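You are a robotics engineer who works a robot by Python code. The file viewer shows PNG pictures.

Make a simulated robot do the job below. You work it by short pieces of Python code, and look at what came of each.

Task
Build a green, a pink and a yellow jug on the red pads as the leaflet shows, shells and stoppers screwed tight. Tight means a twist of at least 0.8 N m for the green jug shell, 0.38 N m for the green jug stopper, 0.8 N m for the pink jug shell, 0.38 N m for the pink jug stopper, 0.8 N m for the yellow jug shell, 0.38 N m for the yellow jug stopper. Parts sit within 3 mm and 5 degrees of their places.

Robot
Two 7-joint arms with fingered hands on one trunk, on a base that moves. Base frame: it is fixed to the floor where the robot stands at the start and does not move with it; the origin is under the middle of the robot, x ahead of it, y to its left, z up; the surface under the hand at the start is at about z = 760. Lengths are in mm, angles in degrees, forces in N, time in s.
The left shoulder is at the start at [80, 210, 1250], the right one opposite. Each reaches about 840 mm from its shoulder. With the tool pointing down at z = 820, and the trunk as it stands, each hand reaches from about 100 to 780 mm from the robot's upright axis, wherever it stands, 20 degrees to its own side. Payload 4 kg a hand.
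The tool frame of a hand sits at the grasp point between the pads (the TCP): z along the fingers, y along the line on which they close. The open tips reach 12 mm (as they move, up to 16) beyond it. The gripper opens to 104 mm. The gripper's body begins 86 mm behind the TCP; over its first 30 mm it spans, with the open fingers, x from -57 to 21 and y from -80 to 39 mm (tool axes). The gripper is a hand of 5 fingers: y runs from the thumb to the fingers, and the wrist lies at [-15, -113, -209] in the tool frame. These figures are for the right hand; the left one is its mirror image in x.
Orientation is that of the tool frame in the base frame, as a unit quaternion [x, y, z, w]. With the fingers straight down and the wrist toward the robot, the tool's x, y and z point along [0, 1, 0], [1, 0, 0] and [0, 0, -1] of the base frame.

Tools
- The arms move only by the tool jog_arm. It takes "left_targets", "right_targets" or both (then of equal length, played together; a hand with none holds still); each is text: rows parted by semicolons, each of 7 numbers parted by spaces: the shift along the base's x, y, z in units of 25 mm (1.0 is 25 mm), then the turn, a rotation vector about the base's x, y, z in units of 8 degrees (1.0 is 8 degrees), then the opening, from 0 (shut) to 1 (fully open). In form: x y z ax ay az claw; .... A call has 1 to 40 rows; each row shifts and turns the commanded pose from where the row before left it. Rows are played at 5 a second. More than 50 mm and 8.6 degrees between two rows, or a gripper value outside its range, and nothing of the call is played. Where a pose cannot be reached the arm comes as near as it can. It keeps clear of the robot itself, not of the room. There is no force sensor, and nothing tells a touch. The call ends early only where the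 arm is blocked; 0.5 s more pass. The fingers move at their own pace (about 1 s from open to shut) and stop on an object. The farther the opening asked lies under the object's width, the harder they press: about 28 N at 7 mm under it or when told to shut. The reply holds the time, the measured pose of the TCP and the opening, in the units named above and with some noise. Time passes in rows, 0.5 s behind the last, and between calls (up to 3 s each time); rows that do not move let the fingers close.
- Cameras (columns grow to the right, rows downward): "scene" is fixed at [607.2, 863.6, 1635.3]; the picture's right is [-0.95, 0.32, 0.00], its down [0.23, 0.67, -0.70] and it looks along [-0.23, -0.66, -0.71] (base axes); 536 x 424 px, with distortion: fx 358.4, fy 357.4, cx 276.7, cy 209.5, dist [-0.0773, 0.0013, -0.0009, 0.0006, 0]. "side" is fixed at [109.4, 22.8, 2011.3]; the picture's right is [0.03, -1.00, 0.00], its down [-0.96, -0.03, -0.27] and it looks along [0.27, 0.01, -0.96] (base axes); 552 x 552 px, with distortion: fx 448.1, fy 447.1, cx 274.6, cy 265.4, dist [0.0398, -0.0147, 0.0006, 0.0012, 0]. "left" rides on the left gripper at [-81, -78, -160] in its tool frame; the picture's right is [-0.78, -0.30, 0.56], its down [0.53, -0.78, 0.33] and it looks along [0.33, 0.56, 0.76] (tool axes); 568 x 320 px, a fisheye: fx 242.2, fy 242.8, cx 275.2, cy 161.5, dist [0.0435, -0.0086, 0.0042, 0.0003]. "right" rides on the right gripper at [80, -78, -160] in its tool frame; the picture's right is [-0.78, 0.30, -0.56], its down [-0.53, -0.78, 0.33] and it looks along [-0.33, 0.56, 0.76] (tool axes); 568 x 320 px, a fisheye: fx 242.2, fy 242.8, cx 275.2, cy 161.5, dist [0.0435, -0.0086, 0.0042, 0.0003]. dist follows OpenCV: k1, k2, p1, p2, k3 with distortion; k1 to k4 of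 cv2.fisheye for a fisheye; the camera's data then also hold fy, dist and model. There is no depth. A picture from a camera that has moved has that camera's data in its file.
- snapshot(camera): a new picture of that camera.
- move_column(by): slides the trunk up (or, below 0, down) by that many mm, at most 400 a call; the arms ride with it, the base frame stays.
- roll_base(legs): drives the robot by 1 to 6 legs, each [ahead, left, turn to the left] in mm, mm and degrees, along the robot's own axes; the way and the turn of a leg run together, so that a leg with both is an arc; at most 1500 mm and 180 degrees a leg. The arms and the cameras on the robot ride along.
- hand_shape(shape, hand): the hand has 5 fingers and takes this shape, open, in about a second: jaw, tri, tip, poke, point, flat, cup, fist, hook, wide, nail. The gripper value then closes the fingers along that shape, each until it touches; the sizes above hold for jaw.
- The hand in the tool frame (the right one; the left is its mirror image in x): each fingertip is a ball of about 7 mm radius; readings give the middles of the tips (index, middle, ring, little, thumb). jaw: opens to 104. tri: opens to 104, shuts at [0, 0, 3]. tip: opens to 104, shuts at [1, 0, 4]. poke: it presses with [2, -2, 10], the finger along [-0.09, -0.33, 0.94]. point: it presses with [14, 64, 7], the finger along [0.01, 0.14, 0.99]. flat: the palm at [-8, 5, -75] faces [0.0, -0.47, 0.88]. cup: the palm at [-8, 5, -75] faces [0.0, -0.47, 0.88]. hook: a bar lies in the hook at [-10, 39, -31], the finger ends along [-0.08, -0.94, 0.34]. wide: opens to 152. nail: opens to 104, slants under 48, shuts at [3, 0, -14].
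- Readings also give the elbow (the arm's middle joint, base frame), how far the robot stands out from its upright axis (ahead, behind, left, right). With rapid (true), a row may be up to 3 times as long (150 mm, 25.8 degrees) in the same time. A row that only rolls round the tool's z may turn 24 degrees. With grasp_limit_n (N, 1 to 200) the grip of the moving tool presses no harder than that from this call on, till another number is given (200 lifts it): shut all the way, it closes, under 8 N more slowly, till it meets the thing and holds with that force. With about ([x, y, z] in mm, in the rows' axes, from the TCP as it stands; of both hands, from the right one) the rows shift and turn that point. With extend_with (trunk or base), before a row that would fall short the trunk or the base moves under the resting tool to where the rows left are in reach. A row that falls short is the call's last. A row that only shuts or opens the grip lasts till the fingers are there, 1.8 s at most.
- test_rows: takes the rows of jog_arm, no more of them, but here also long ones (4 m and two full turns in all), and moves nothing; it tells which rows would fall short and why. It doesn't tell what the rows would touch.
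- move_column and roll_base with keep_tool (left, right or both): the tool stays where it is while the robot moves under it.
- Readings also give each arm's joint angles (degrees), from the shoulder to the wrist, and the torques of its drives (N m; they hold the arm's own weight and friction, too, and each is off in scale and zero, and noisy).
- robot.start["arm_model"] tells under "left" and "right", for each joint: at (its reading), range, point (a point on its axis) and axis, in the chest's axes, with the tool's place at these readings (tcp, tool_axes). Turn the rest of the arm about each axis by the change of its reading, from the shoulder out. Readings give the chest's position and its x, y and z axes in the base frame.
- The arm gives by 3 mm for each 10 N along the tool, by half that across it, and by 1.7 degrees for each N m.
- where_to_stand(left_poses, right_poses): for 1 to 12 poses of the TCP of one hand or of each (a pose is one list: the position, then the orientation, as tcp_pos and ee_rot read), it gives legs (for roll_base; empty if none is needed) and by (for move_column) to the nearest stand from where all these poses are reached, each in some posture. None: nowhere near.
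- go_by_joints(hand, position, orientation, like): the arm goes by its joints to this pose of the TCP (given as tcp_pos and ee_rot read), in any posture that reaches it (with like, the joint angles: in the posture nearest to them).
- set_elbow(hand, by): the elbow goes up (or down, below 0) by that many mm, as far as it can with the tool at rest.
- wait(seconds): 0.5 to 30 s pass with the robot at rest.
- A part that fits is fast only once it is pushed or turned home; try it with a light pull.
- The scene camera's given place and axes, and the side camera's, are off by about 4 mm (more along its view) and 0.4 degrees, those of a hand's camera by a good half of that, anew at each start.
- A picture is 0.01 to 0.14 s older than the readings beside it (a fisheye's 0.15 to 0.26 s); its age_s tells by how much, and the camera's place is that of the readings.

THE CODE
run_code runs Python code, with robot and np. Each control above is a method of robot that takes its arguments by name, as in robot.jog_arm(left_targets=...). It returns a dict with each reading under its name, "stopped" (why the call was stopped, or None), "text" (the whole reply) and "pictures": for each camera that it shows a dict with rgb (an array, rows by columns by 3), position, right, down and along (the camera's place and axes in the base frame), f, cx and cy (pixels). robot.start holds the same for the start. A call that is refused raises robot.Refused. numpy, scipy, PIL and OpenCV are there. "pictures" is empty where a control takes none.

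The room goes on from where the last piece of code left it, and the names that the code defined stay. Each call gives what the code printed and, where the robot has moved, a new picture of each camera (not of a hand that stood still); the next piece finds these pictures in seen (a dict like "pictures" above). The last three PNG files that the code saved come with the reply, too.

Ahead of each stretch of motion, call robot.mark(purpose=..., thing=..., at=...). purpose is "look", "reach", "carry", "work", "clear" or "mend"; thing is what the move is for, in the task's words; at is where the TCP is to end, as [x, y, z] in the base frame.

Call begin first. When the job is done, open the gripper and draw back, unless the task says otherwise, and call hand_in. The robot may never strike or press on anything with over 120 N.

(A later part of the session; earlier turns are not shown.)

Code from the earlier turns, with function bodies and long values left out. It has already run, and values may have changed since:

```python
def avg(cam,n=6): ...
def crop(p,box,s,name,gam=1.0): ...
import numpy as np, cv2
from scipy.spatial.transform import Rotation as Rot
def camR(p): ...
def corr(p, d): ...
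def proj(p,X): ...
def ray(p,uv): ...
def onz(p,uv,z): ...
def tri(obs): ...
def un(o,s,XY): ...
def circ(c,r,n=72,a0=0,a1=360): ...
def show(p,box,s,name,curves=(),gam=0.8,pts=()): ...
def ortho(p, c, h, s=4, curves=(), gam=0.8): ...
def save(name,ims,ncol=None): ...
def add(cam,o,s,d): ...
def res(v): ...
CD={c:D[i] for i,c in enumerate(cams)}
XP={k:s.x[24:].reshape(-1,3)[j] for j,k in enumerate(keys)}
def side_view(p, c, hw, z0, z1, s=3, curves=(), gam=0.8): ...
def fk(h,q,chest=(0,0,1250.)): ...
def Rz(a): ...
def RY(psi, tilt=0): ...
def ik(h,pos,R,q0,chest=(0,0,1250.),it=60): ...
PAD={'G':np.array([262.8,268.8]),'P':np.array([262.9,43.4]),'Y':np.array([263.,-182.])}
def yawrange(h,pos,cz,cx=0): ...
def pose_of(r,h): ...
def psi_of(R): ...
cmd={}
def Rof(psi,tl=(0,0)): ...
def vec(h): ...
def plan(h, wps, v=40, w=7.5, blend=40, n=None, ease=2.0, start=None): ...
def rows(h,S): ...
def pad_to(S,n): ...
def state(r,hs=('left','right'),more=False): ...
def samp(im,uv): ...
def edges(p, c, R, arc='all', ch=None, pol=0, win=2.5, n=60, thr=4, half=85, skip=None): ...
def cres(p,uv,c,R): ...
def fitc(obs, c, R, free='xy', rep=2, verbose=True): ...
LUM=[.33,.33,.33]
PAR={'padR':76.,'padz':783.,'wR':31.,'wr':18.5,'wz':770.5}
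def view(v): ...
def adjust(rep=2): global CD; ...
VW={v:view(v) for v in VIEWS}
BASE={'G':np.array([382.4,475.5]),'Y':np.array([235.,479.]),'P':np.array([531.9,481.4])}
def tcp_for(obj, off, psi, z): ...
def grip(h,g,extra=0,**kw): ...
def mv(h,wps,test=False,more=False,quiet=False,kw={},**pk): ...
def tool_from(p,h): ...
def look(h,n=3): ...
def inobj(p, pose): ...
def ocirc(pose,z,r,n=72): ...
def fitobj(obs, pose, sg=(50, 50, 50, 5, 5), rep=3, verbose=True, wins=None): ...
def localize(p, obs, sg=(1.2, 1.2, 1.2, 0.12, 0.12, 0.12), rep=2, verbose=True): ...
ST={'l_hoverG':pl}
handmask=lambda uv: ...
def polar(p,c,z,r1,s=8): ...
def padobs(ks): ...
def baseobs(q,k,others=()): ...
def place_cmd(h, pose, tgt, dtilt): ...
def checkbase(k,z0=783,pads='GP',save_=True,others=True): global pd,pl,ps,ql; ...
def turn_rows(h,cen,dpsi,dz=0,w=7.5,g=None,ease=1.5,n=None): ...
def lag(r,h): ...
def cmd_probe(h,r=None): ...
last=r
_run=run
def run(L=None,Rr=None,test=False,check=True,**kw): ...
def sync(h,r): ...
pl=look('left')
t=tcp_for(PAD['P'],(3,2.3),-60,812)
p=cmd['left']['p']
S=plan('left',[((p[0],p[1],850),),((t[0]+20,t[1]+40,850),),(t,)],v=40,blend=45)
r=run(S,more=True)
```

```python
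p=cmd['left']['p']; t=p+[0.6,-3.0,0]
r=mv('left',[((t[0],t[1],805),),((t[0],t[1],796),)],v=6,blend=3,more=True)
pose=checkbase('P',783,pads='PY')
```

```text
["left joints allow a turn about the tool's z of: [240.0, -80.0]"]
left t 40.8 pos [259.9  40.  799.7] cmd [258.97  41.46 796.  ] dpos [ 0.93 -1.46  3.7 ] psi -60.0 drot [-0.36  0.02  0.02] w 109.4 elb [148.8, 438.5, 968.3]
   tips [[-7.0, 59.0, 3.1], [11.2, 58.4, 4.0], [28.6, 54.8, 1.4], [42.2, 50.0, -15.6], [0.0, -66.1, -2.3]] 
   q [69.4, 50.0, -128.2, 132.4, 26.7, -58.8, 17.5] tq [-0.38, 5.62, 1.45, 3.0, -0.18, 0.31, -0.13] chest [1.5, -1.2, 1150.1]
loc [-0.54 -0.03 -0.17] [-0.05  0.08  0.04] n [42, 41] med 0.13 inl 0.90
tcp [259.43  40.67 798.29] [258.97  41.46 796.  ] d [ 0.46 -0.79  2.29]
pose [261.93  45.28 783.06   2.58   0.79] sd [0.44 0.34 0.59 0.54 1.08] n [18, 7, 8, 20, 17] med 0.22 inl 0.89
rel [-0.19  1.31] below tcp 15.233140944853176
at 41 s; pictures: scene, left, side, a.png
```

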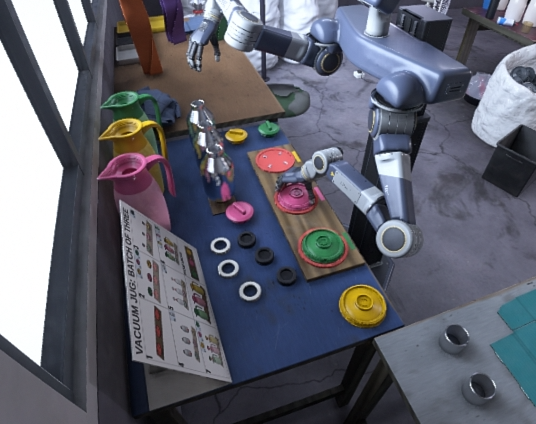

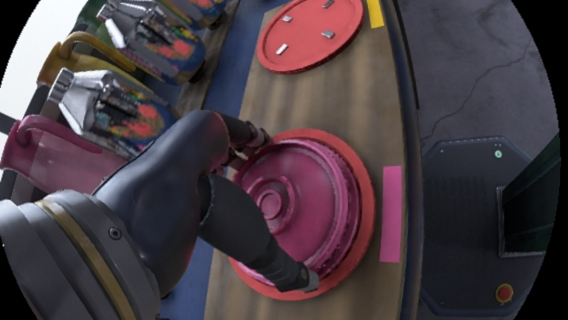

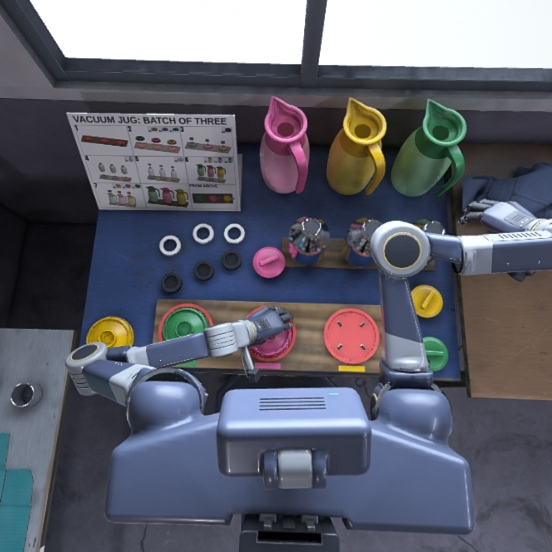

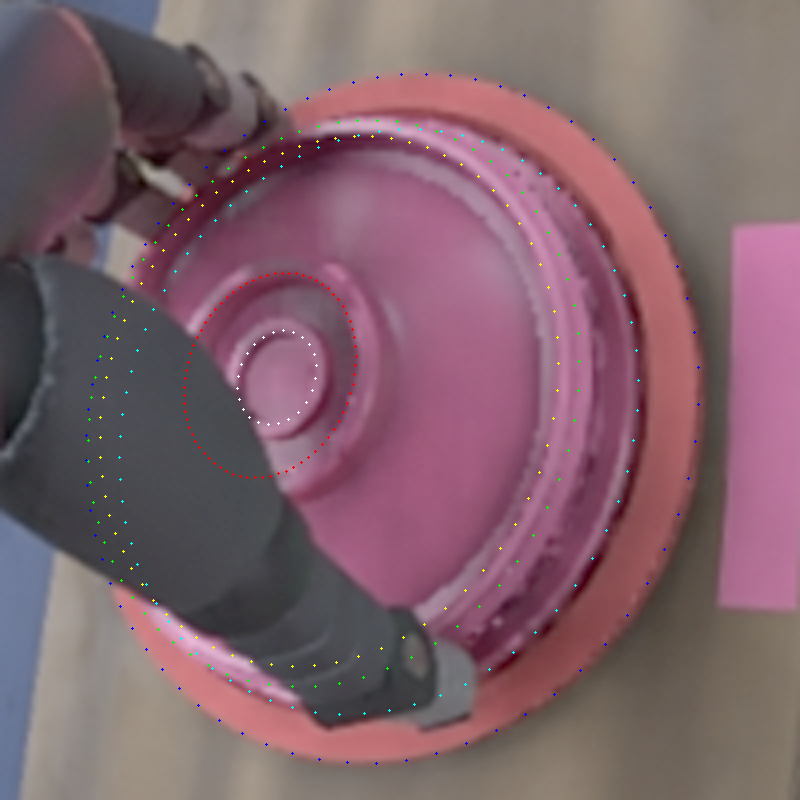

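```python
robot.mark(purpose="work",thing="pink jug base",at=[259,41,798])
cen=cmd['left']['p'][:2]+np.array([2.5,4.5])
for i in range(5):
    S=turn_rows('left',cen,-20,w=6)
    if i==0:
        S[:,1]-=np.linspace(0.3,1,len(S)); S[:,2]-=0.7; cen=cen+[0,-1]
    r=run(S,more=True)
    if lag(r,'left')[2]>1.2: break
pose=checkbase('P',783,pads='PY')
```

```text
["left joints allow a turn about the tool's z of: [220.0, -100.0]"]
left t 42.3 pos [259.8  41.3 798.8] cmd [257.58  41.58 795.3 ] dpos [ 2.22 -0.28  3.5 ] psi -80.0 drot [-0.11 -0.01  1.14] w 106.5 elb [200.1, 452.9, 1017.0]
   tips [[-4.7, 59.1, 1.8], [12.2, 59.4, 4.0], [28.6, 54.8, 1.4], [42.2, 50.0, -15.6], [-2.8, -66.1, -1.2]] 
   q [60.2, 61.7, -121.5, 127.8, 50.0, -48.6, -2.1] tq [-2.15, 6.5, 0.96, 2.54, 0.17, 0.1, -0.5] chest [1.9, -1.0, 1150.1]
["left joints allow a turn about the tool's z of: [200.0, -120.0]"]
left t 43.6 pos [258.5  43.  799. ] cmd [256.66  43.12 795.3 ] dpos [ 1.84 -0.12  3.7 ] psi -100.0 drot [-0.46  0.04  1.74] w 107.7 elb [240.6, 446.2, 1063.1]
   tips [[-6.1, 60.2, 2.5], [9.9, 58.2, 2.9], [27.0, 54.9, 0.9], [42.2, 50.0, -15.6], [-2.0, -66.8, -1.9]] 
   q [52.0, 70.8, -118.5, 121.7, 75.7, -43.3, -29.4] tq [-1.84, 7.83, 1.89, 1.86, -0.29, -0.16, -0.78] chest [1.8, -1.0, 1150.1]
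loc [ 0.86 -0.99 -0.15] [-0.02 -0.08 -0.09] n [42, 37] med 0.37 inl 0.68
tcp [259.    42.05 798.33] [256.66  43.12 795.3 ] d [ 2.34 -1.06  3.03]
pose [263.19  43.59 782.77   0.48   0.38] sd [0.22 0.42 0.59 0.5  0.79] n [19, 8, 8, 17, 22] med 0.13 inl 0.96
rel [ 1.08 -0.38] below tcp 15.561326261049203
at 44 s; pictures: scene, left, side, a.png
```

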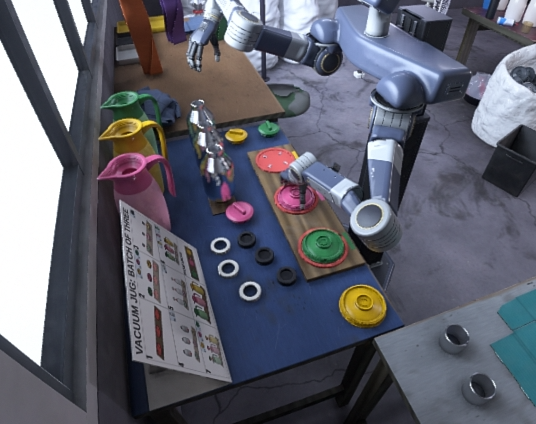

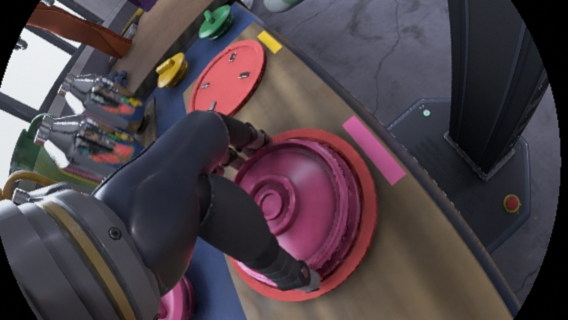

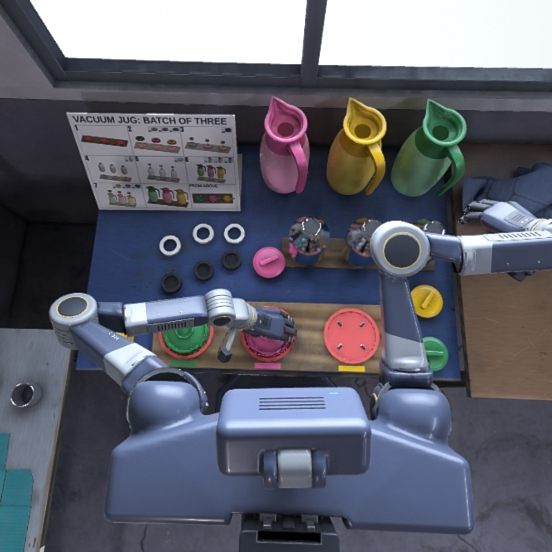

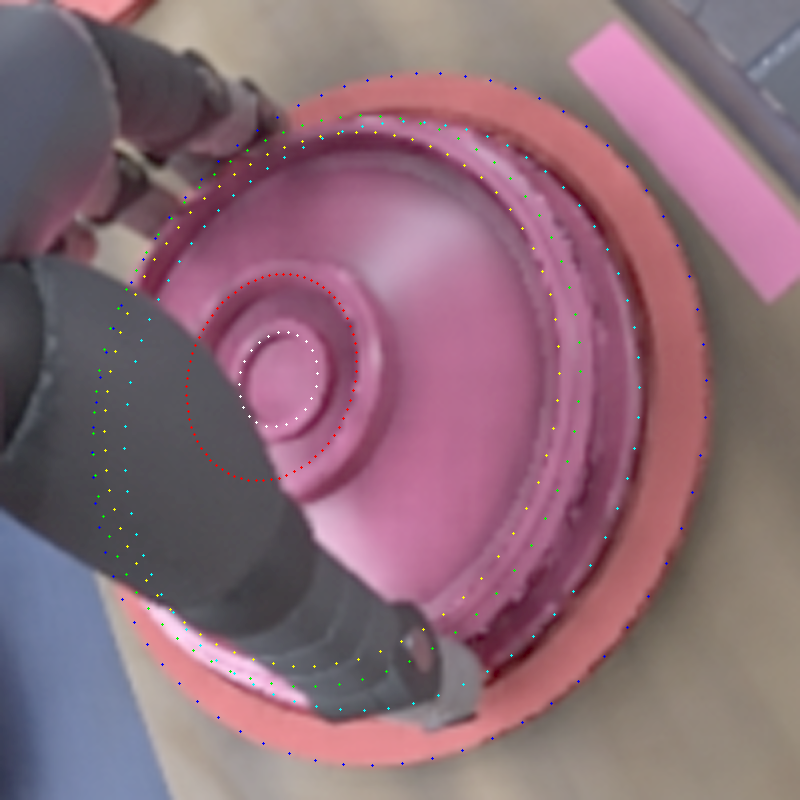

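```python
off=np.array([1.6,-0.8]); cen=cmd['left']['p'][:2]+np.array([4.0,1.6])
for i in range(4):
    S=turn_rows('left',cen,-15,w=6)
    if i==0:
        S[:,:2]+=off; S[:,2]+=0.7; cen=cen+off
    r=run(S,more=True)
    if lag(r,'left')[2]>1.4: break
pose=checkbase('P',783,pads='P')
```

```text
["left joints allow a turn about the tool's z of: [190.0, -130.0]"]
left t 44.8 pos [256.4  41.4 798.6] cmd [257.98  43.41 796.  ] dpos [-1.58 -2.01  2.6 ] psi -115.0 drot [-0.46  0.57  3.21] w 107.4 elb [260.0, 436.4, 1065.2]
   tips [[-4.6, 58.9, 2.0], [9.9, 58.2, 2.9], [26.3, 53.3, 0.8], [42.2, 50.0, -15.6], [-13.7, -65.4, -1.5]] 
   q [47.5, 71.9, -115.3, 116.6, 90.2, -48.6, -48.8] tq [-1.16, 8.99, 4.34, 0.36, -1.68, 0.54, -1.74] chest [-0.7, -0.2, 1148.4]
loc [ 1.   -0.74  0.47] [-0.01 -0.02  0.  ] n [43] med 0.15 inl 0.91
tcp [256.83  42.16 798.05] [257.98  43.41 796.  ] d [-1.15 -1.25  2.05]
pose [262.36  43.94 782.78   0.21   0.4 ] sd [0.2  0.26 0.44 0.41 0.81] n [22, 10, 5, 18, 19] med 0.13 inl 0.93
rel [ 0.24 -0.03] below tcp 15.263358910605575
at 45 s; pictures: scene, left, side, a.png
```

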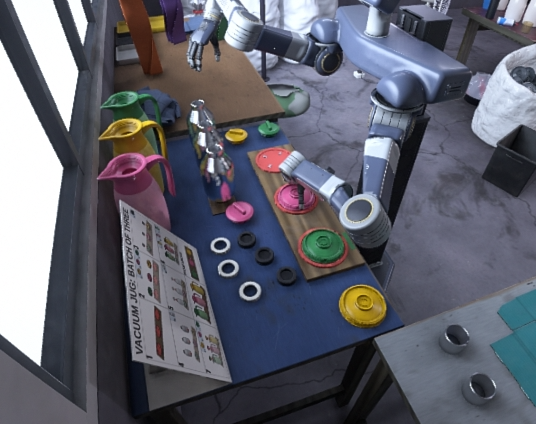

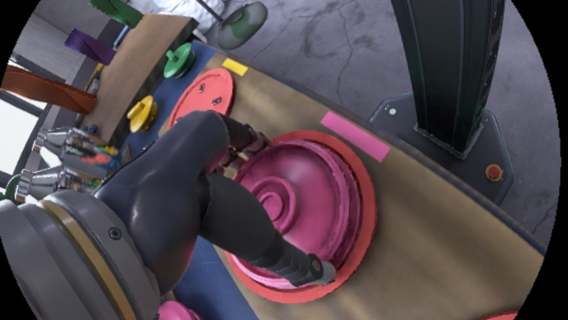

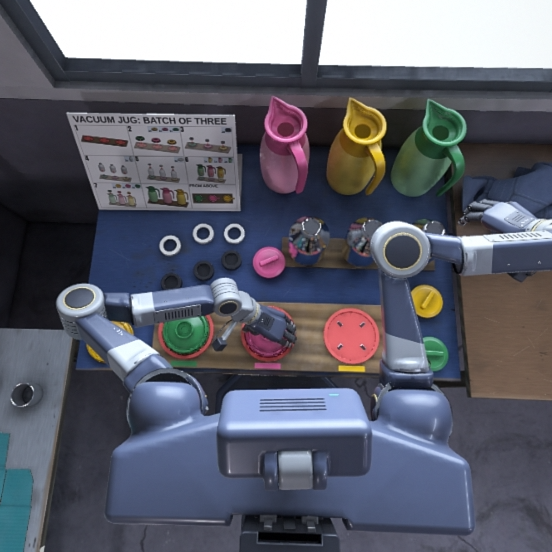

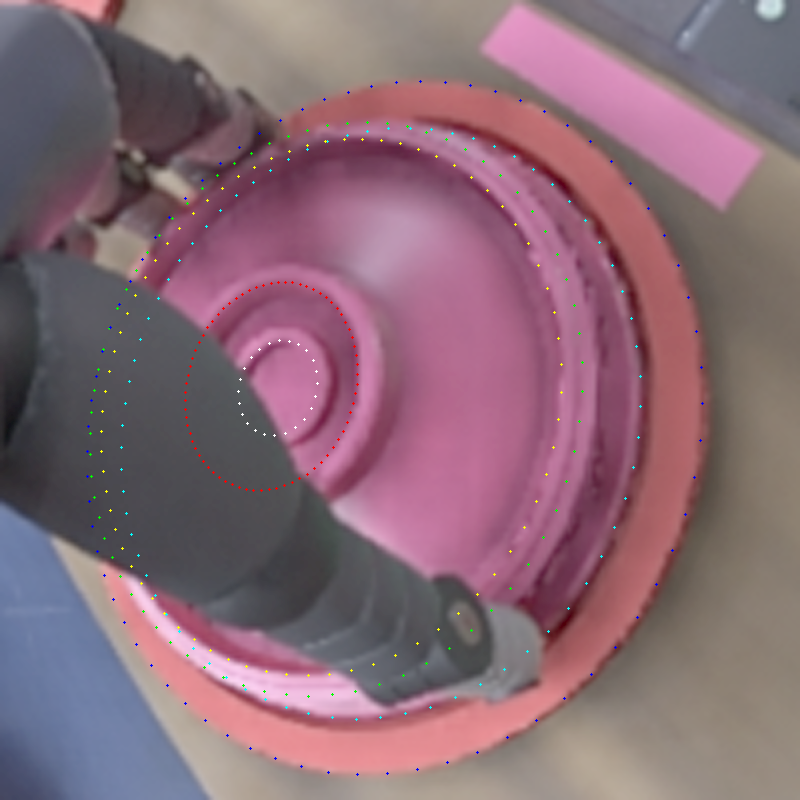

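```python
p=cmd['left']['p'].copy()
robot.mark(purpose="clear",thing="pink jug base",at=[float(p[0]),float(p[1]),850])
s=vec('left'); s[4]=0.95; s[2]+=2; s[3]+=3
r=run(np.array([s,s,s]),quiet=True)
t=tcp_for(BASE['Y'],(3,1.0),-60,774)
robot.mark(purpose="reach",thing="yellow jug base",at=t.tolist())
S=plan('left',[((p[0],p[1],855),-112,0.95),((t[0],t[1],855),-60,0.93),((t[0],t[1],790),)],v=42)
S=np.r_[S,plan('left',[(t,None,0.92)],v=12,start=S[-1],ease=1)]
r=run(S,more=True)
pl=look('left')
fitc([(pl,0,0,dict(arc='near',ch=[.5,.5,-1],pol=-1,half=70,win=4))],(*BASE['Y'],763.6),63.8,'xy',3)
print(tool_from(corr(pl,-CD['left']),'left')[0]); ST['l_preY']=pl
```

```text
["left joints allow a turn about the tool's z of: [190.0, -130.0]"]
18 rows: left hand would fall short: row 10, 11, 12 (row 10: the arm would meet the robot's body; short by 39.0 mm and 5.0 degrees; another posture of the arm reaches the last pose; with extend_with the robot looks for a place from which the rows are in reach)

Traceback (most recent call last):
  File "code35", line 10, in <module>
    r=run(S,more=True)
  File "code30", line 10, in run
    print(b.getvalue()); raise RuntimeError('not in reach; nothing moved')
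                         ^^^^^^^^^^^^^^^^^^^^^^^^^^^^^^^^^^^^^^^^^^^^^^^^^
RuntimeError: not in reach; nothing moved
at 46 s; pictures: scene, left, side
```

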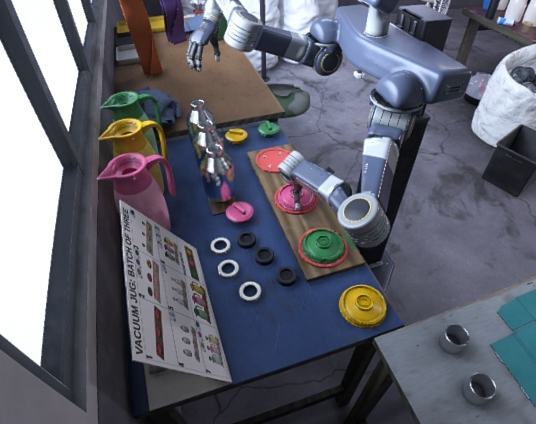

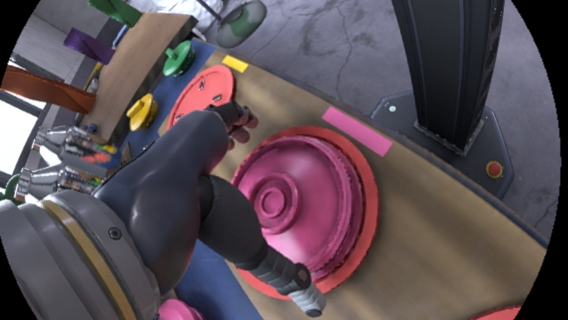

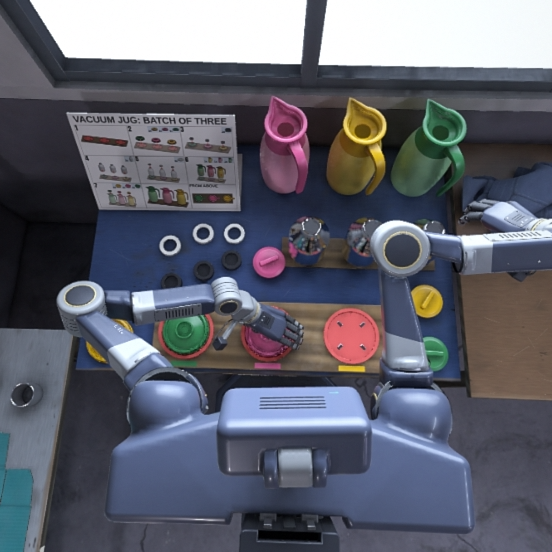

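```python
def column(by,keep=None):
    global last
    r=robot.move_column(by=by,**({'keep_tool':keep} if keep else {})); last=r
    if r['stopped']: print('STOPPED',r['stopped'])
    for h in cmd:
        if keep not in (h,'both'): cmd[h]['p']=cmd[h]['p']+[0,0,by]
    state(r); print('chest',r['chest position'],r['trunk travel left (down, up)']); return r
robot.mark(purpose="clear",thing="pink jug base",at=[258,43,898])
r=column(100)
robot.mark(purpose="reach",thing="yellow jug base",at=t.tolist())
S=plan('left',[((300,270,880),-90,0.94),((t[0],t[1],855),-60,0.93),((t[0],t[1],790),)],v=42,blend=60)
S=np.r_[S,plan('left',[(t,None,0.92)],v=12,start=S[-1],ease=1)]
r=run(S,more=True)
pl=look('left')
fitc([(pl,0,0,dict(arc='near',ch=[.5,.5,-1],pol=-1,half=70,win=4))],(*BASE['Y'],763.6),63.8,'xy',3)
print(tool_from(corr(pl,-CD['left']),'left')[0]); ST['l_preY']=pl
```

```text
left t 47.8 pos [259.2  42.1 896.4] cmd [257.98  43.41 898.  ] dpos [ 1.22 -1.31 -1.6 ] psi -112.0 drot [0.02 0.11 0.1 ] w 144.2 elb [263.6, 431.1, 1168.5]
right t 47.8 pos [ 439.6 -402.4 1197.2] cmd [ 440. -400. 1198.] dpos [-0.4 -2.4 -0.8] psi 35.0 drot [ 0.1  -0.05 -0.03] w 82.2 elb [352.2, -181.2, 1373.6]
chest [4.1, -0.4, 1249.3] [-625.0, 215.0]
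["left joints allow a turn about the tool's z of: [110.0, -20.0]"]
left t 52.2 pos [233.3 477.2 773.1] cmd [231.9  478.37 774.  ] dpos [ 1.4  -1.17 -0.9 ] psi -60.0 drot [-0.11 -0.03  0.13] w 140.8 elb [-11.8, 490.8, 1189.2]
   tips [[-6.4, 76.7, -8.4], [10.7, 77.3, -8.2], [27.6, 77.1, -11.9], [43.4, 72.4, -33.1], [-0.2, -76.7, -8.1]] 
   q [105.0, 76.0, -131.7, 69.5, 136.2, -56.6, -119.9] tq [-0.21, 12.85, 3.95, 0.79, 0.59, -0.35, -0.02] chest [1.7, 1.7, 1249.0]
fit {'x': 234.37, 'y': 477.27, 'z': 763.6, 'r': 63.8} n [20] med 0.26 inl 0.95
[232.28 476.32 771.8 ]
at 52 s; pictures: scene, right, left, side
```

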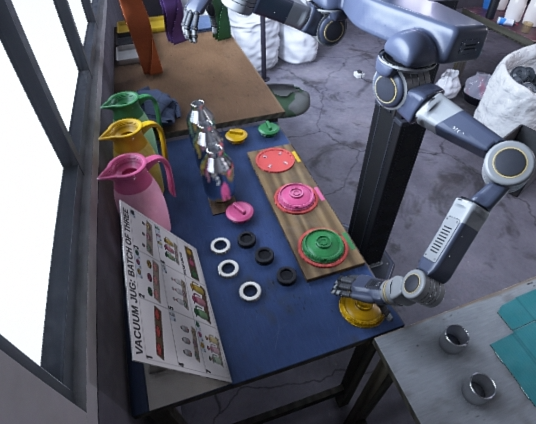

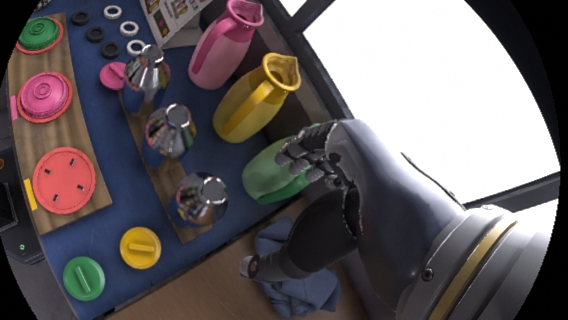

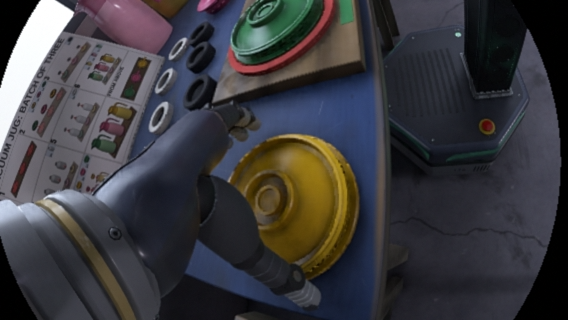

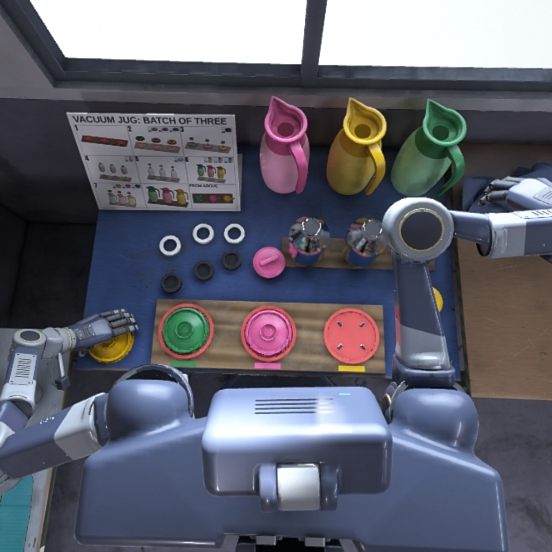

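```python
r=grip('left',0.68,more=True)
t=tcp_for(PAD['Y'],(3,1.0),-60,812)
robot.mark(purpose="carry",thing="yellow jug base",at=[float(t[0]),float(t[1]),798])
p=cmd['left']['p']
S=plan('left',[((p[0],p[1],865),),((290,220,865),),((t[0],t[1]+20,865),),(t,)],v=42,blend=45)
r=run(S,more=True)
pose=checkbase('Y',797,pads='Y')
```

```text
["left joints allow a turn about the tool's z of: [110.0, -20.0]"]
left t 53.7 pos [233.  477.7 776.5] cmd [231.9  478.37 774.  ] dpos [ 1.1  -0.67  2.5 ] psi -60.0 drot [-0.03  0.11  0.02] w 108.0 elb [-10.9, 492.2, 1193.9]
   tips [[-6.2, 60.2, 1.9], [10.7, 59.1, 3.6], [27.6, 54.5, 0.0], [42.6, 54.4, -16.9], [-2.0, -65.9, -1.0]] 
   q [105.0, 76.4, -131.6, 69.7, 136.3, -56.8, -119.7] tq [-0.91, 9.95, 2.67, 0.51, 0.3, -0.04, -0.06] chest [1.2, 1.2, 1249.0]
21 rows: left hand would fall short: row 10 (row 10: joint 3 at its end (1 is at the shoulder); short by 26.0 mm and 0.0 degrees; another posture of the arm reaches the last pose; with extend_with the robot looks for a place from which the rows are in reach)

Traceback (most recent call last):
  File "code37", line 7, in <module>
    r=run(S,more=True)
  File "code30", line 10, in run
    print(b.getvalue()); raise RuntimeError('not in reach; nothing moved')
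                         ^^^^^^^^^^^^^^^^^^^^^^^^^^^^^^^^^^^^^^^^^^^^^^^^^
RuntimeError: not in reach; nothing moved
at 54 s; pictures: scene, left, side
```

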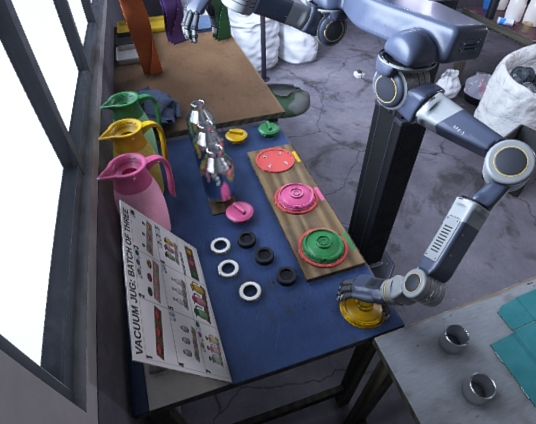

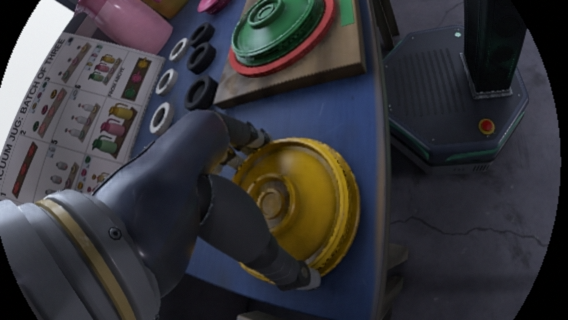

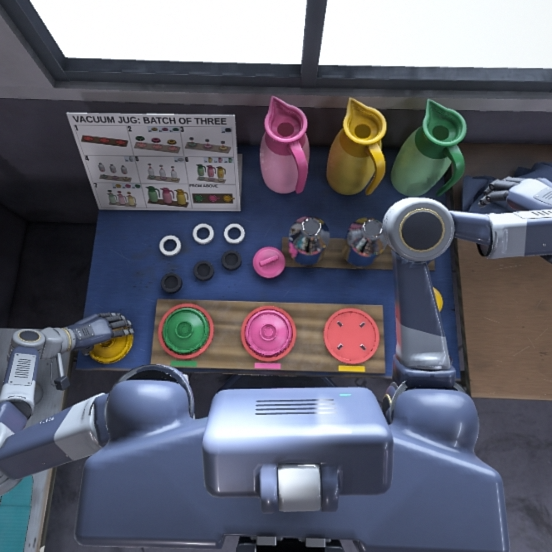

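```python
for via,ps_ in [((350,230,865),-60),((350,230,865),-80),((320,230,865),-85),((380,230,865),-70)]:
    S=plan('left',[((p[0],p[1],865),),(via,ps_),((t[0]+10,t[1]+60,865),-60),(t,)],v=42,blend=45)
    print(via,ps_,end=' '); run(S,test=True)
```

```text
(350, 230, 865) -60 21 rows: left hand would fall short: row 13, 14, 15, 16, 17, 18, 20 (row 13: joint 3, 5 at its end (1 is at the shoulder); short by 42.0 mm and 1.0 degrees; another posture of the arm reaches the last pose; with extend_with the robot looks for a place from which the rows are in reach)
(350, 230, 865) -80 21 rows: left hand would fall short: row 14, 15, 16, 17, 18, 20 (row 14: joint 3, 5 at its end (1 is at the shoulder); short by 11.0 mm and 1.0 degrees; another posture of the arm reaches the last pose; with extend_with the robot looks for a place from which the rows are in reach)
(320, 230, 865) -85 21 rows: left hand would fall short: row 14, 15, 16, 17, 18, 20 (row 14: joint 3, 5 at its end (1 is at the shoulder); short by 30.0 mm and 2.0 degrees; another posture of the arm reaches the last pose; with extend_with the robot looks for a place from which the rows are in reach)
(380, 230, 865) -70 22 rows: left hand would fall short: row 15, 16, 17, 18, 19, 21 (row 15: joint 3, 5 at its end (1 is at the shoulder); short by 32.0 mm and 2.0 degrees; another posture of the arm reaches the last pose; with extend_with the robot looks for a place from which the rows are in reach)
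at 54 s; pictures: scene, side
```

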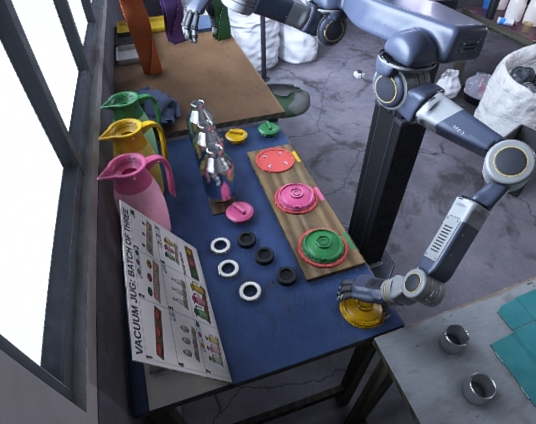

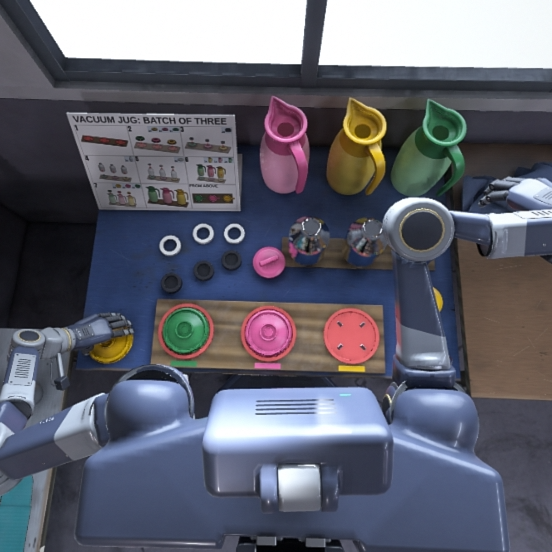

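```python
for via,ps_,pe in [((290,230,865),-100,-90),((290,230,865),-110,-80),((300,230,865),-90,-80),((300,260,865),-100,-70),((340,260,865),-30,-60),((400,300,865),-20,-50)]:
    t=tcp_for(PAD['Y'],(3,1.0),pe,812)
    S=plan('left',[((p[0],p[1],865),),(via,ps_),((t[0]+5,t[1]+40,865),pe),(t,)],v=42,blend=45)
    S2=np.r_[S,plan('left',[((t[0],t[1],796),),((t[0],t[1],796),pe-90)],start=S[-1])]
    print(via,ps_,pe,len(S),end=' '); run(S2,test=True)
```

```text
(290, 230, 865) -100 -90 21 36 rows: every row is in reach
(290, 230, 865) -110 -80 21 36 rows: every row is in reach
(300, 230, 865) -90 -80 21 36 rows: left hand would fall short: row 16, 18 (row 16: joint 3, 5 at its end (1 is at the shoulder); short by 11.0 mm and 2.0 degrees; another posture of the arm reaches the last pose; with extend_with the robot looks for a place from which the rows are in reach)
(300, 260, 865) -100 -70 21 36 rows: every row is in reach
(340, 260, 865) -30 -60 21 36 rows: left hand would fall short: row 9, 10, 11, 12, 13, 14, 16, 18, 20 (row 9: joint 3, 5 at its end (1 is at the shoulder); short by 11.0 mm and 1.0 degrees; another posture of the arm reaches the last pose; with extend_with the robot looks for a place from which the rows are in reach)
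(400, 300, 865) -20 -50 22 37 rows: left hand would fall short: row 10, 12, 14, 16, 18, 19, 21 (row 10: joint 3, 5 at its end (1 is at the shoulder); short by 23.0 mm and 2.0 degrees; another posture of the arm reaches the last pose; with extend_with the robot looks for a place from which the rows are in reach)
at 54 s; pictures: scene, side
```

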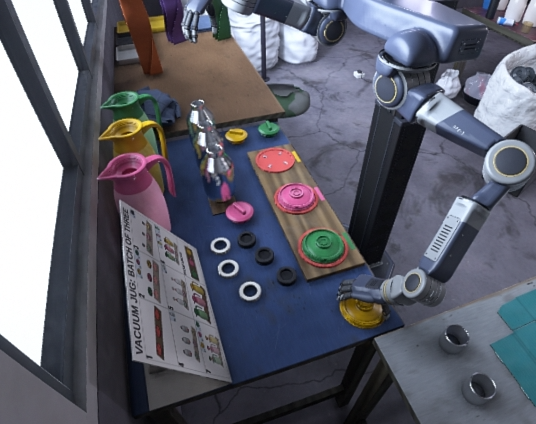

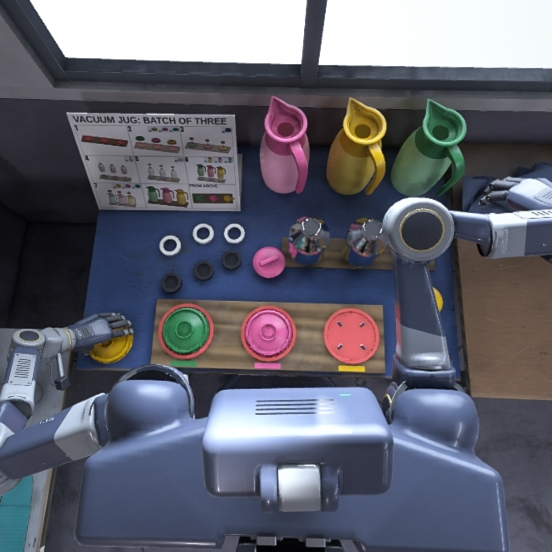

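```python
pe=-85
t=tcp_for(PAD['Y'],(3,-1.0),pe,812)
S=plan('left',[((p[0],p[1],865),),((290,230,865),-103),((t[0]+5,t[1]+40,865),pe),(t,)],v=42,blend=45)
r=run(S,more=True)
pose=checkbase('Y',797,pads='Y')
```

```text
21 rows: left hand would fall short: row 18 (row 18: joint 3, 5 at its end (1 is at the shoulder); short by 40.0 mm and 3.0 degrees; another posture of the arm reaches the last pose; with extend_with the robot looks for a place from which the rows are in reach)

Traceback (most recent call last):
  File "code40", line 5, in <module>
    r=run(S,more=True)
  File "code30", line 10, in run
    print(b.getvalue()); raise RuntimeError('not in reach; nothing moved')
                         ^^^^^^^^^^^^^^^^^^^^^^^^^^^^^^^^^^^^^^^^^^^^^^^^^
RuntimeError: not in reach; nothing moved
at 54 s; pictures: scene, side
```

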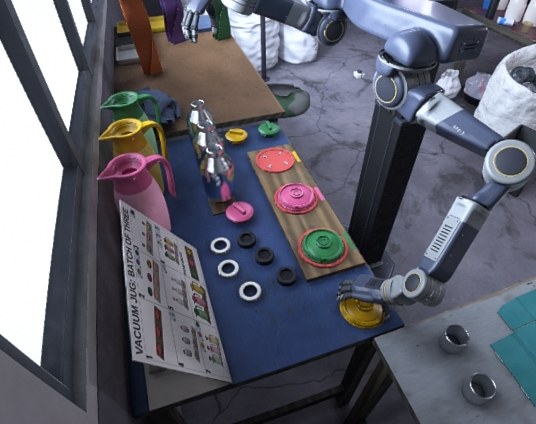

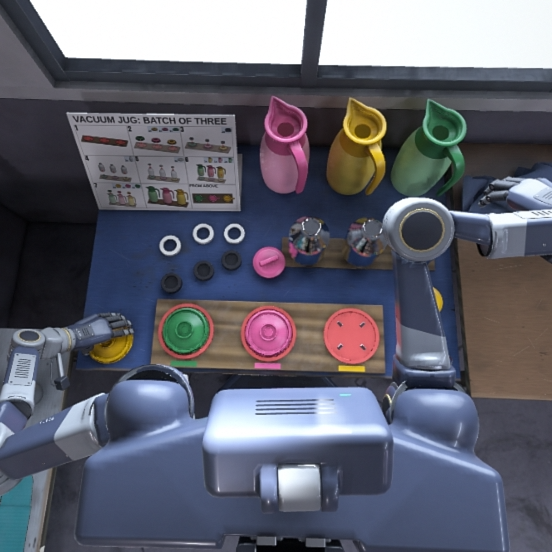

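```python
import io,contextlib
def ok(L=None,Rr=None):
    b=io.StringIO()
    with contextlib.redirect_stdout(b): t=_run(L,Rr,test=True)
    return 'every row is in reach' in t
rng=np.random.default_rng(0)
for via,ps_,pe,z in [((290,230),-110,-80,865),((300,260),-100,-70,865),((290,230),-115,-100,865),((265,230),-100,-80,850),((265,230),-115,-100,850),((265,260),-90,-70,850),((270,280),-120,-90,850)]:
    res=[]
    for k in range(4):
        j=rng.normal(0,4,3) if k else np.zeros(3)
        t=tcp_for(PAD['Y'],(3,-1.0),pe,812)
        S=plan('left',[((p[0],p[1],z),),((via[0]+j[0],via[1]+j[1],z),ps_+j[2]),((t[0]+5,t[1]+40,z),pe),(t,)],v=42,blend=45)
        S2=np.r_[S,plan('left',[((t[0],t[1],796),),((t[0],t[1],796),pe-80)],start=S[-1])]
        res.append(ok(S2))
    print(via,ps_,pe,z,res)
```

```text
(290, 230) -110 -80 865 [True, False, False, True]
(300, 260) -100 -70 865 [False, True, True, True]
(290, 230) -115 -100 865 [True, True, True, True]
(265, 230) -100 -80 850 [True, True, True, True]
(265, 230) -115 -100 850 [True, True, True, True]
(265, 260) -90 -70 850 [True, True, True, True]
(270, 280) -120 -90 850 [True, True, True, True]
at 54 s; pictures: scene, side
```

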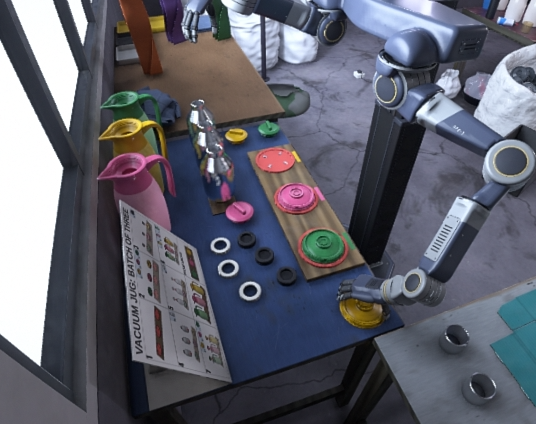

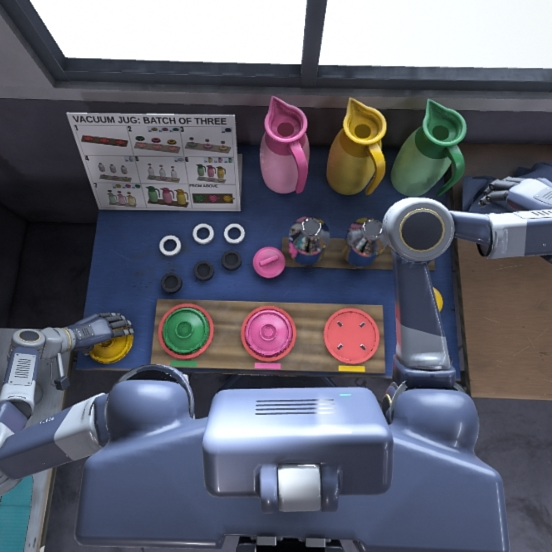

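```python
pe=-80; z=850
t=tcp_for(PAD['Y'],(3,-1.0),pe,812)
S=plan('left',[((p[0],p[1],z),),((265,230,z),-100),((t[0]+5,t[1]+40,z),pe),(t,)],v=42,blend=45)
r=run(S,more=True)
pose=checkbase('Y',797,pads='Y')
```

```text
["left joints allow a turn about the tool's z of: [160.0, -180.0]"]
left t 59.0 pos [ 259.  -183.8  812.6] cmd [ 259.45 -182.79  812.  ] dpos [-0.45 -1.01  0.6 ] psi -80.0 drot [ 0.01 -0.11  0.1 ] w 108.6 elb [280.1, 228.7, 1025.0]
   tips [[-6.1, 62.2, 0.8], [9.9, 60.7, 3.1], [28.2, 56.6, 0.9], [42.6, 54.4, -16.9], [-0.1, -63.6, -0.3]] 
   q [0.3, 41.7, -94.9, 89.5, 31.3, -50.5, 17.0] tq [-0.81, 7.83, 4.44, 4.89, -0.13, 0.98, -0.05] chest [3.3, -0.7, 1249.4]
loc [0.39 0.04 0.53] [ 0.   -0.01 -0.01] n [40] med 0.11 inl 0.97
tcp [ 259.57 -183.74  811.77] [ 259.45 -182.79  812.  ] d [ 0.12 -0.95 -0.23]
pose [ 263.73 -183.6   795.09   -0.04    1.21] sd [0.26 0.31 0.49 0.62 0.84] n [29, 7, 9, 23, 10] med 0.25 inl 0.91
rel [ 1.51 -2.31] below tcp 16.682650314287343
at 59 s; pictures: scene, left, side, a.png
```

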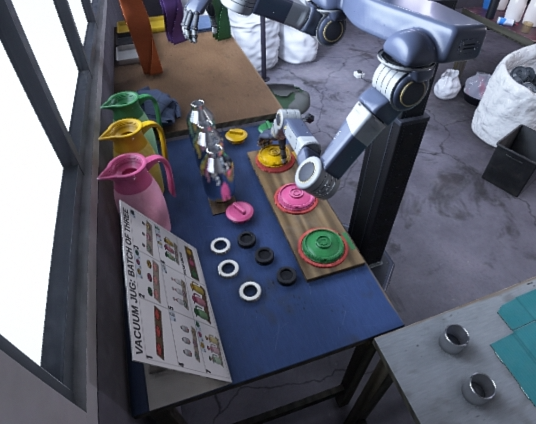

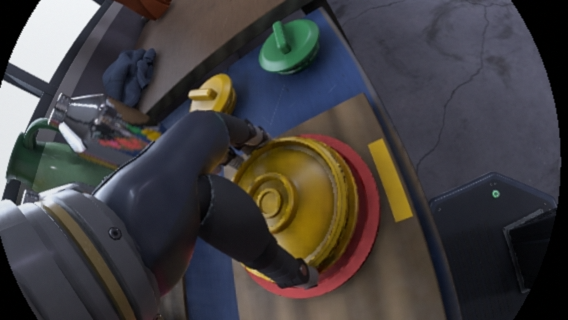

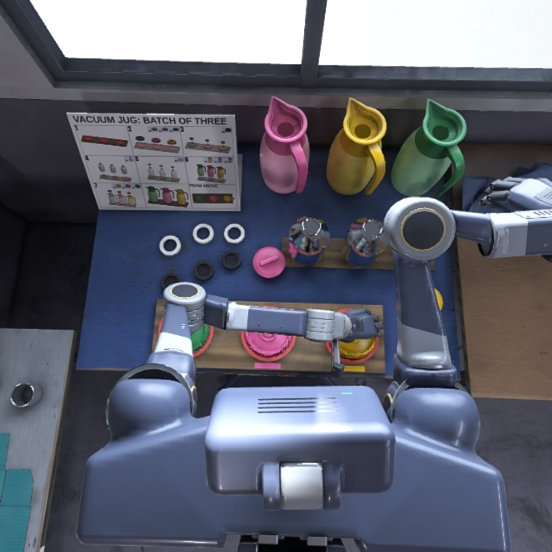

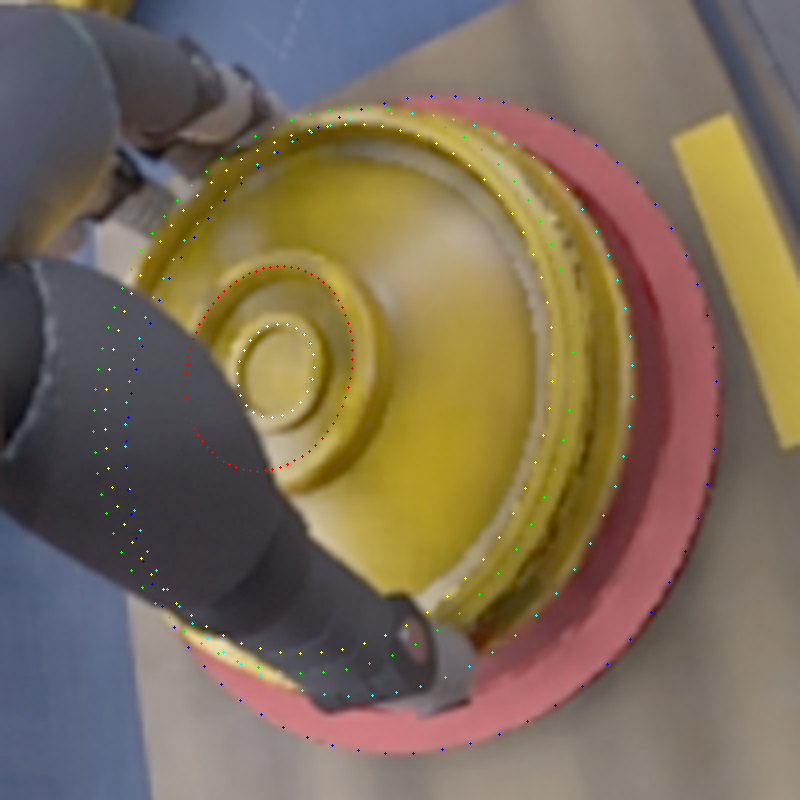

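```python
p=cmd['left']['p']; t=p+[-1.3,1.9,0]
r=mv('left',[((t[0],t[1],806),),((t[0],t[1],797),)],v=6,blend=3,more=True)
pose=checkbase('Y',783,pads='Y')
robot.mark(purpose="work",thing="yellow jug base",at=[258,-181,798])
cen=cmd['left']['p'][:2]+np.array([4.0,0.1])
if np.linalg.norm(pose[:2]-PAD['Y'])<1.8 and pose[2]<784:
    for i in range(5):
        r=run(turn_rows('left',cen,-18,w=6),more=True)
        if lag(r,'left')[2]>1.4: break
    pose=checkbase('Y',783,pads='Y')
```

```text
["left joints allow a turn about the tool's z of: [160.0, -180.0]"]
left t 60.5 pos [ 257.4 -181.4  799. ] cmd [ 258.15 -180.89  797.  ] dpos [-0.75 -0.51  2.  ] psi -80.0 drot [-0.23 -0.02 -0.02] w 108.8 elb [278.1, 232.1, 1024.6]
   tips [[-5.9, 59.9, 1.7], [11.1, 60.5, 3.6], [28.1, 56.0, 0.9], [42.6, 54.4, -16.9], [-0.4, -64.6, -1.2]] 
   q [0.8, 41.0, -96.6, 87.7, 30.4, -47.9, 17.1] tq [-0.98, 7.45, 3.36, 3.47, -0.11, 0.41, -0.04] chest [3.3, -0.0, 1250.4]
loc [ 1.02 -0.81  0.88] [ 0.03 -0.03 -0.  ] n [44] med 0.13 inl 0.93
tcp [ 258.88 -182.14  798.81] [ 258.15 -180.89  797.  ] d [ 0.73 -1.25  1.81]
pose [ 263.46 -181.46  782.5    -0.23   -0.28] sd [0.27 0.37 0.52 0.58 0.87] n [26, 2, 9, 23, 9] med 0.14 inl 0.99
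rel [ 1.24 -0.18] below tcp 16.30273927212204
["left joints allow a turn about the tool's z of: [140.0, -200.0]"]
left t 62.0 pos [ 258.3 -181.4  799.2] cmd [ 258.31 -179.65  797.  ] dpos [-0.01 -1.75  2.2 ] psi -98.0 drot [-0.1   0.24  0.66] w 108.9 elb [314.0, 229.8, 1060.6]
   tips [[-6.1, 62.4, 1.6], [11.1, 60.5, 3.6], [28.1, 56.0, 0.9], [42.6, 54.4, -16.9], [-2.0, -64.1, -1.4]] 
   q [-0.9, 49.8, -100.0, 83.1, 55.2, -41.0, -7.9] tq [-1.0, 9.46, 4.05, 3.0, -0.21, 0.74, -0.25] chest [3.4, 0.1, 1250.3]
["left joints allow a turn about the tool's z of: [130.0, -210.0]"]
left t 63.5 pos [ 255.7 -181.3  800.2] cmd [ 258.85 -178.52  797.  ] dpos [-3.15 -2.78  3.2 ] psi -116.0 drot [-0.43  0.69  2.93] w 107.8 elb [327.9, 213.3, 1077.6]
   tips [[-5.8, 58.7, 1.6], [8.8, 58.0, 4.0], [26.3, 55.7, 2.2], [42.6, 54.4, -16.9], [-11.9, -64.7, -1.1]] 
   q [-3.9, 53.9, -99.5, 77.3, 77.8, -42.1, -36.2] tq [0.15, 13.48, 4.34, 0.04, -1.68, 0.5, -1.84] chest [0.9, -0.7, 1250.4]
loc [ 0.49 -0.37  0.26] [-0.   -0.02  0.  ] n [47] med 0.13 inl 0.94
tcp [ 255.69 -181.57  799.84] [ 258.85 -178.52  797.  ] d [-3.16 -3.05  2.84]
pose [ 261.94 -180.95  782.83    1.93    1.82] sd [0.19 0.27 0.49 0.43 0.77] n [32, 8, 5, 16, 20] med 0.19 inl 0.89
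rel [-0.28  0.33] below tcp 17.01194061707031
at 63 s; pictures: scene, left, side, a.png
```

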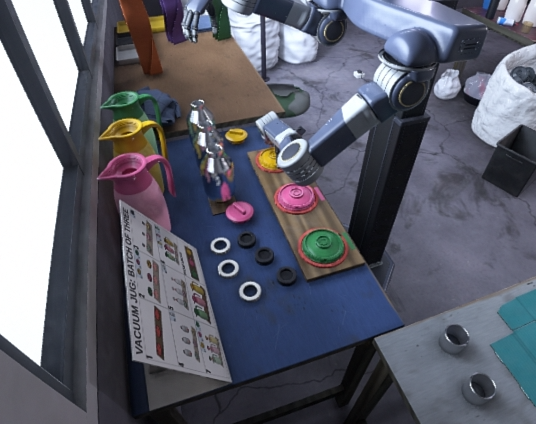

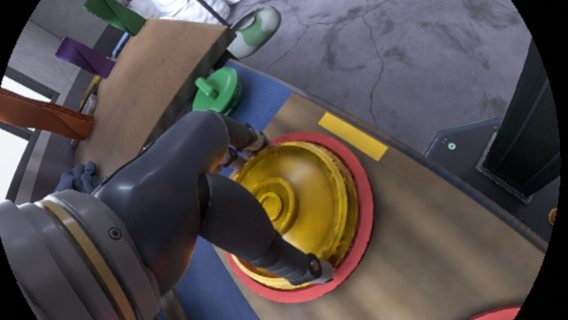

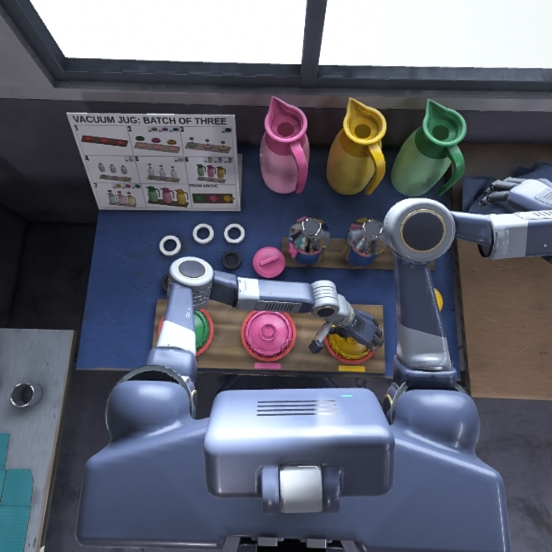

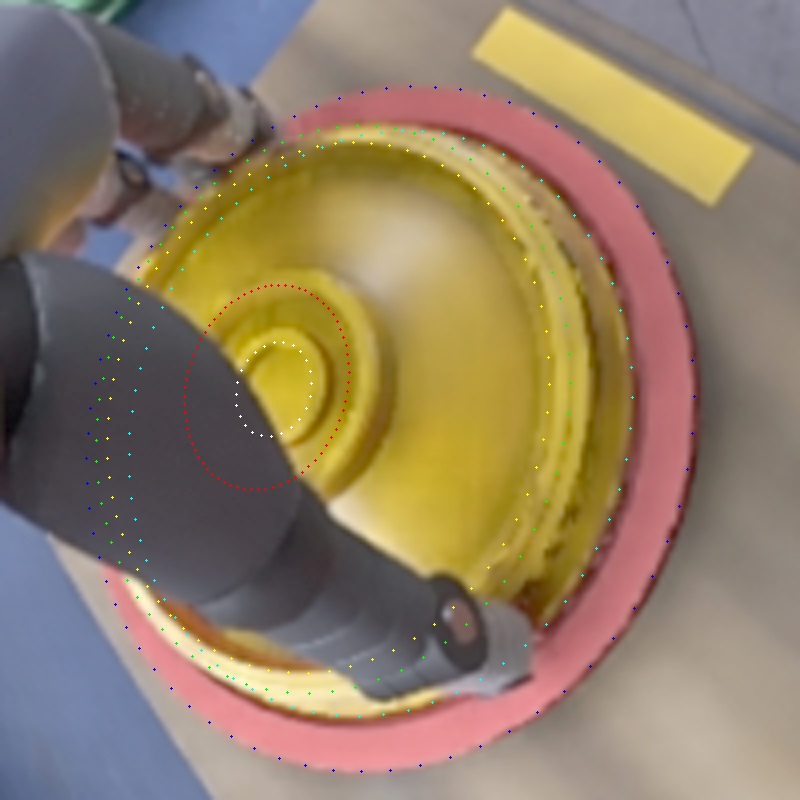

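```python
BLU=[-.5,-.5,1]
CUP={}
for k in ['b1','b2','b3']:
    vs=['left0','left1','right0','side1','scene1']
    c1,R1,E=fitc([(VW[v],0,0,dict(arc='far',ch=BLU,pol=1,half=75,n=40,thr=2)) for v in vs],(*XP[k][:2],777),27.5,'xyzr',3)
    c2,R2,E=fitc([(VW[v],0,0,dict(arc='far',ch=LUM,pol=1,half=70,n=30,thr=2,win=1.5)) for v in vs],(*XP[k][:2],777),19,'xyzr',3)
    c3,R3,E=fitc([(VW[v],0,0,dict(arc='near',ch=BLU,pol=1,half=60,n=40,thr=2)) for v in vs],(*XP[k][:2],762),27.5,'xyzr',3)
    CUP[k]=(c1[:2]+c3[:2])/2
q=localize(ST['l_hoverG'],padobs('GP'))
cur=[circ((*CUP['b1'],778),27),circ((*CUP['b1'],778),19),circ((*CUP['b1'],761),27),circ((*CUP['b1'],770),19)]
save('a.png',[show(q,(180,245,240,310),10,None,cur,0.5),show(VW['left1'],(268,85,328,150),10,None,cur,0.5)])
q=ST['l_preP']; cur=[circ((PAR['w1x'],PAR['w1y'],773.3),30),circ((PAR['w1x'],PAR['w1y'],773.3),19.2),circ((PAR['w1x'],PAR['w1y'],761),30)]
show(q,(260,0,470,100),8,'b.png',cur,0.6)
```

```text
fit {'x': 397.73, 'y': 324.55, 'z': 777.64, 'r': 28.9} n [17, 17, 17, 17, 13] med 0.12 inl 0.99
fit {'x': 398.79, 'y': 323.72, 'z': 779.02, 'r': 18.98} n [10, 10, 12, 11, 7] med 0.23 inl 0.88
fit {'x': 397.52, 'y': 324.53, 'z': 762.01, 'r': 29.26} n [13, 13, 13, 13, 12] med 0.12 inl 0.91
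fit {'x': 436.32, 'y': 235.66, 'z': 777.41, 'r': 28.84} n [16, 15, 17, 17, 17] med 0.01 inl 0.98
fit {'x': 437.37, 'y': 234.83, 'z': 778.15, 'r': 19.14} n [11, 11, 12, 12, 12] med 0.12 inl 0.93
fit {'x': 436.0, 'y': 235.63, 'z': 761.83, 'r': 28.84} n [13, 13, 13, 13, 13] med 0.11 inl 1.00
fit {'x': 469.93, 'y': 158.23, 'z': 778.2, 'r': 28.59} n [17, 17, 17, 17, 17] med 0.12 inl 1.00
fit {'x': 470.99, 'y': 157.75, 'z': 778.48, 'r': 18.97} n [12, 11, 12, 12, 12] med 0.13 inl 1.00
fit {'x': 469.76, 'y': 158.27, 'z': 761.79, 'r': 28.71} n [13, 11, 13, 13, 13] med 0.11 inl 1.00
loc [ 1.42 -1.12 -0.35] [0.   0.02 0.03] n [35, 60] med 0.12 inl 0.93
at 63 s; pictures: a.png, b.png
```

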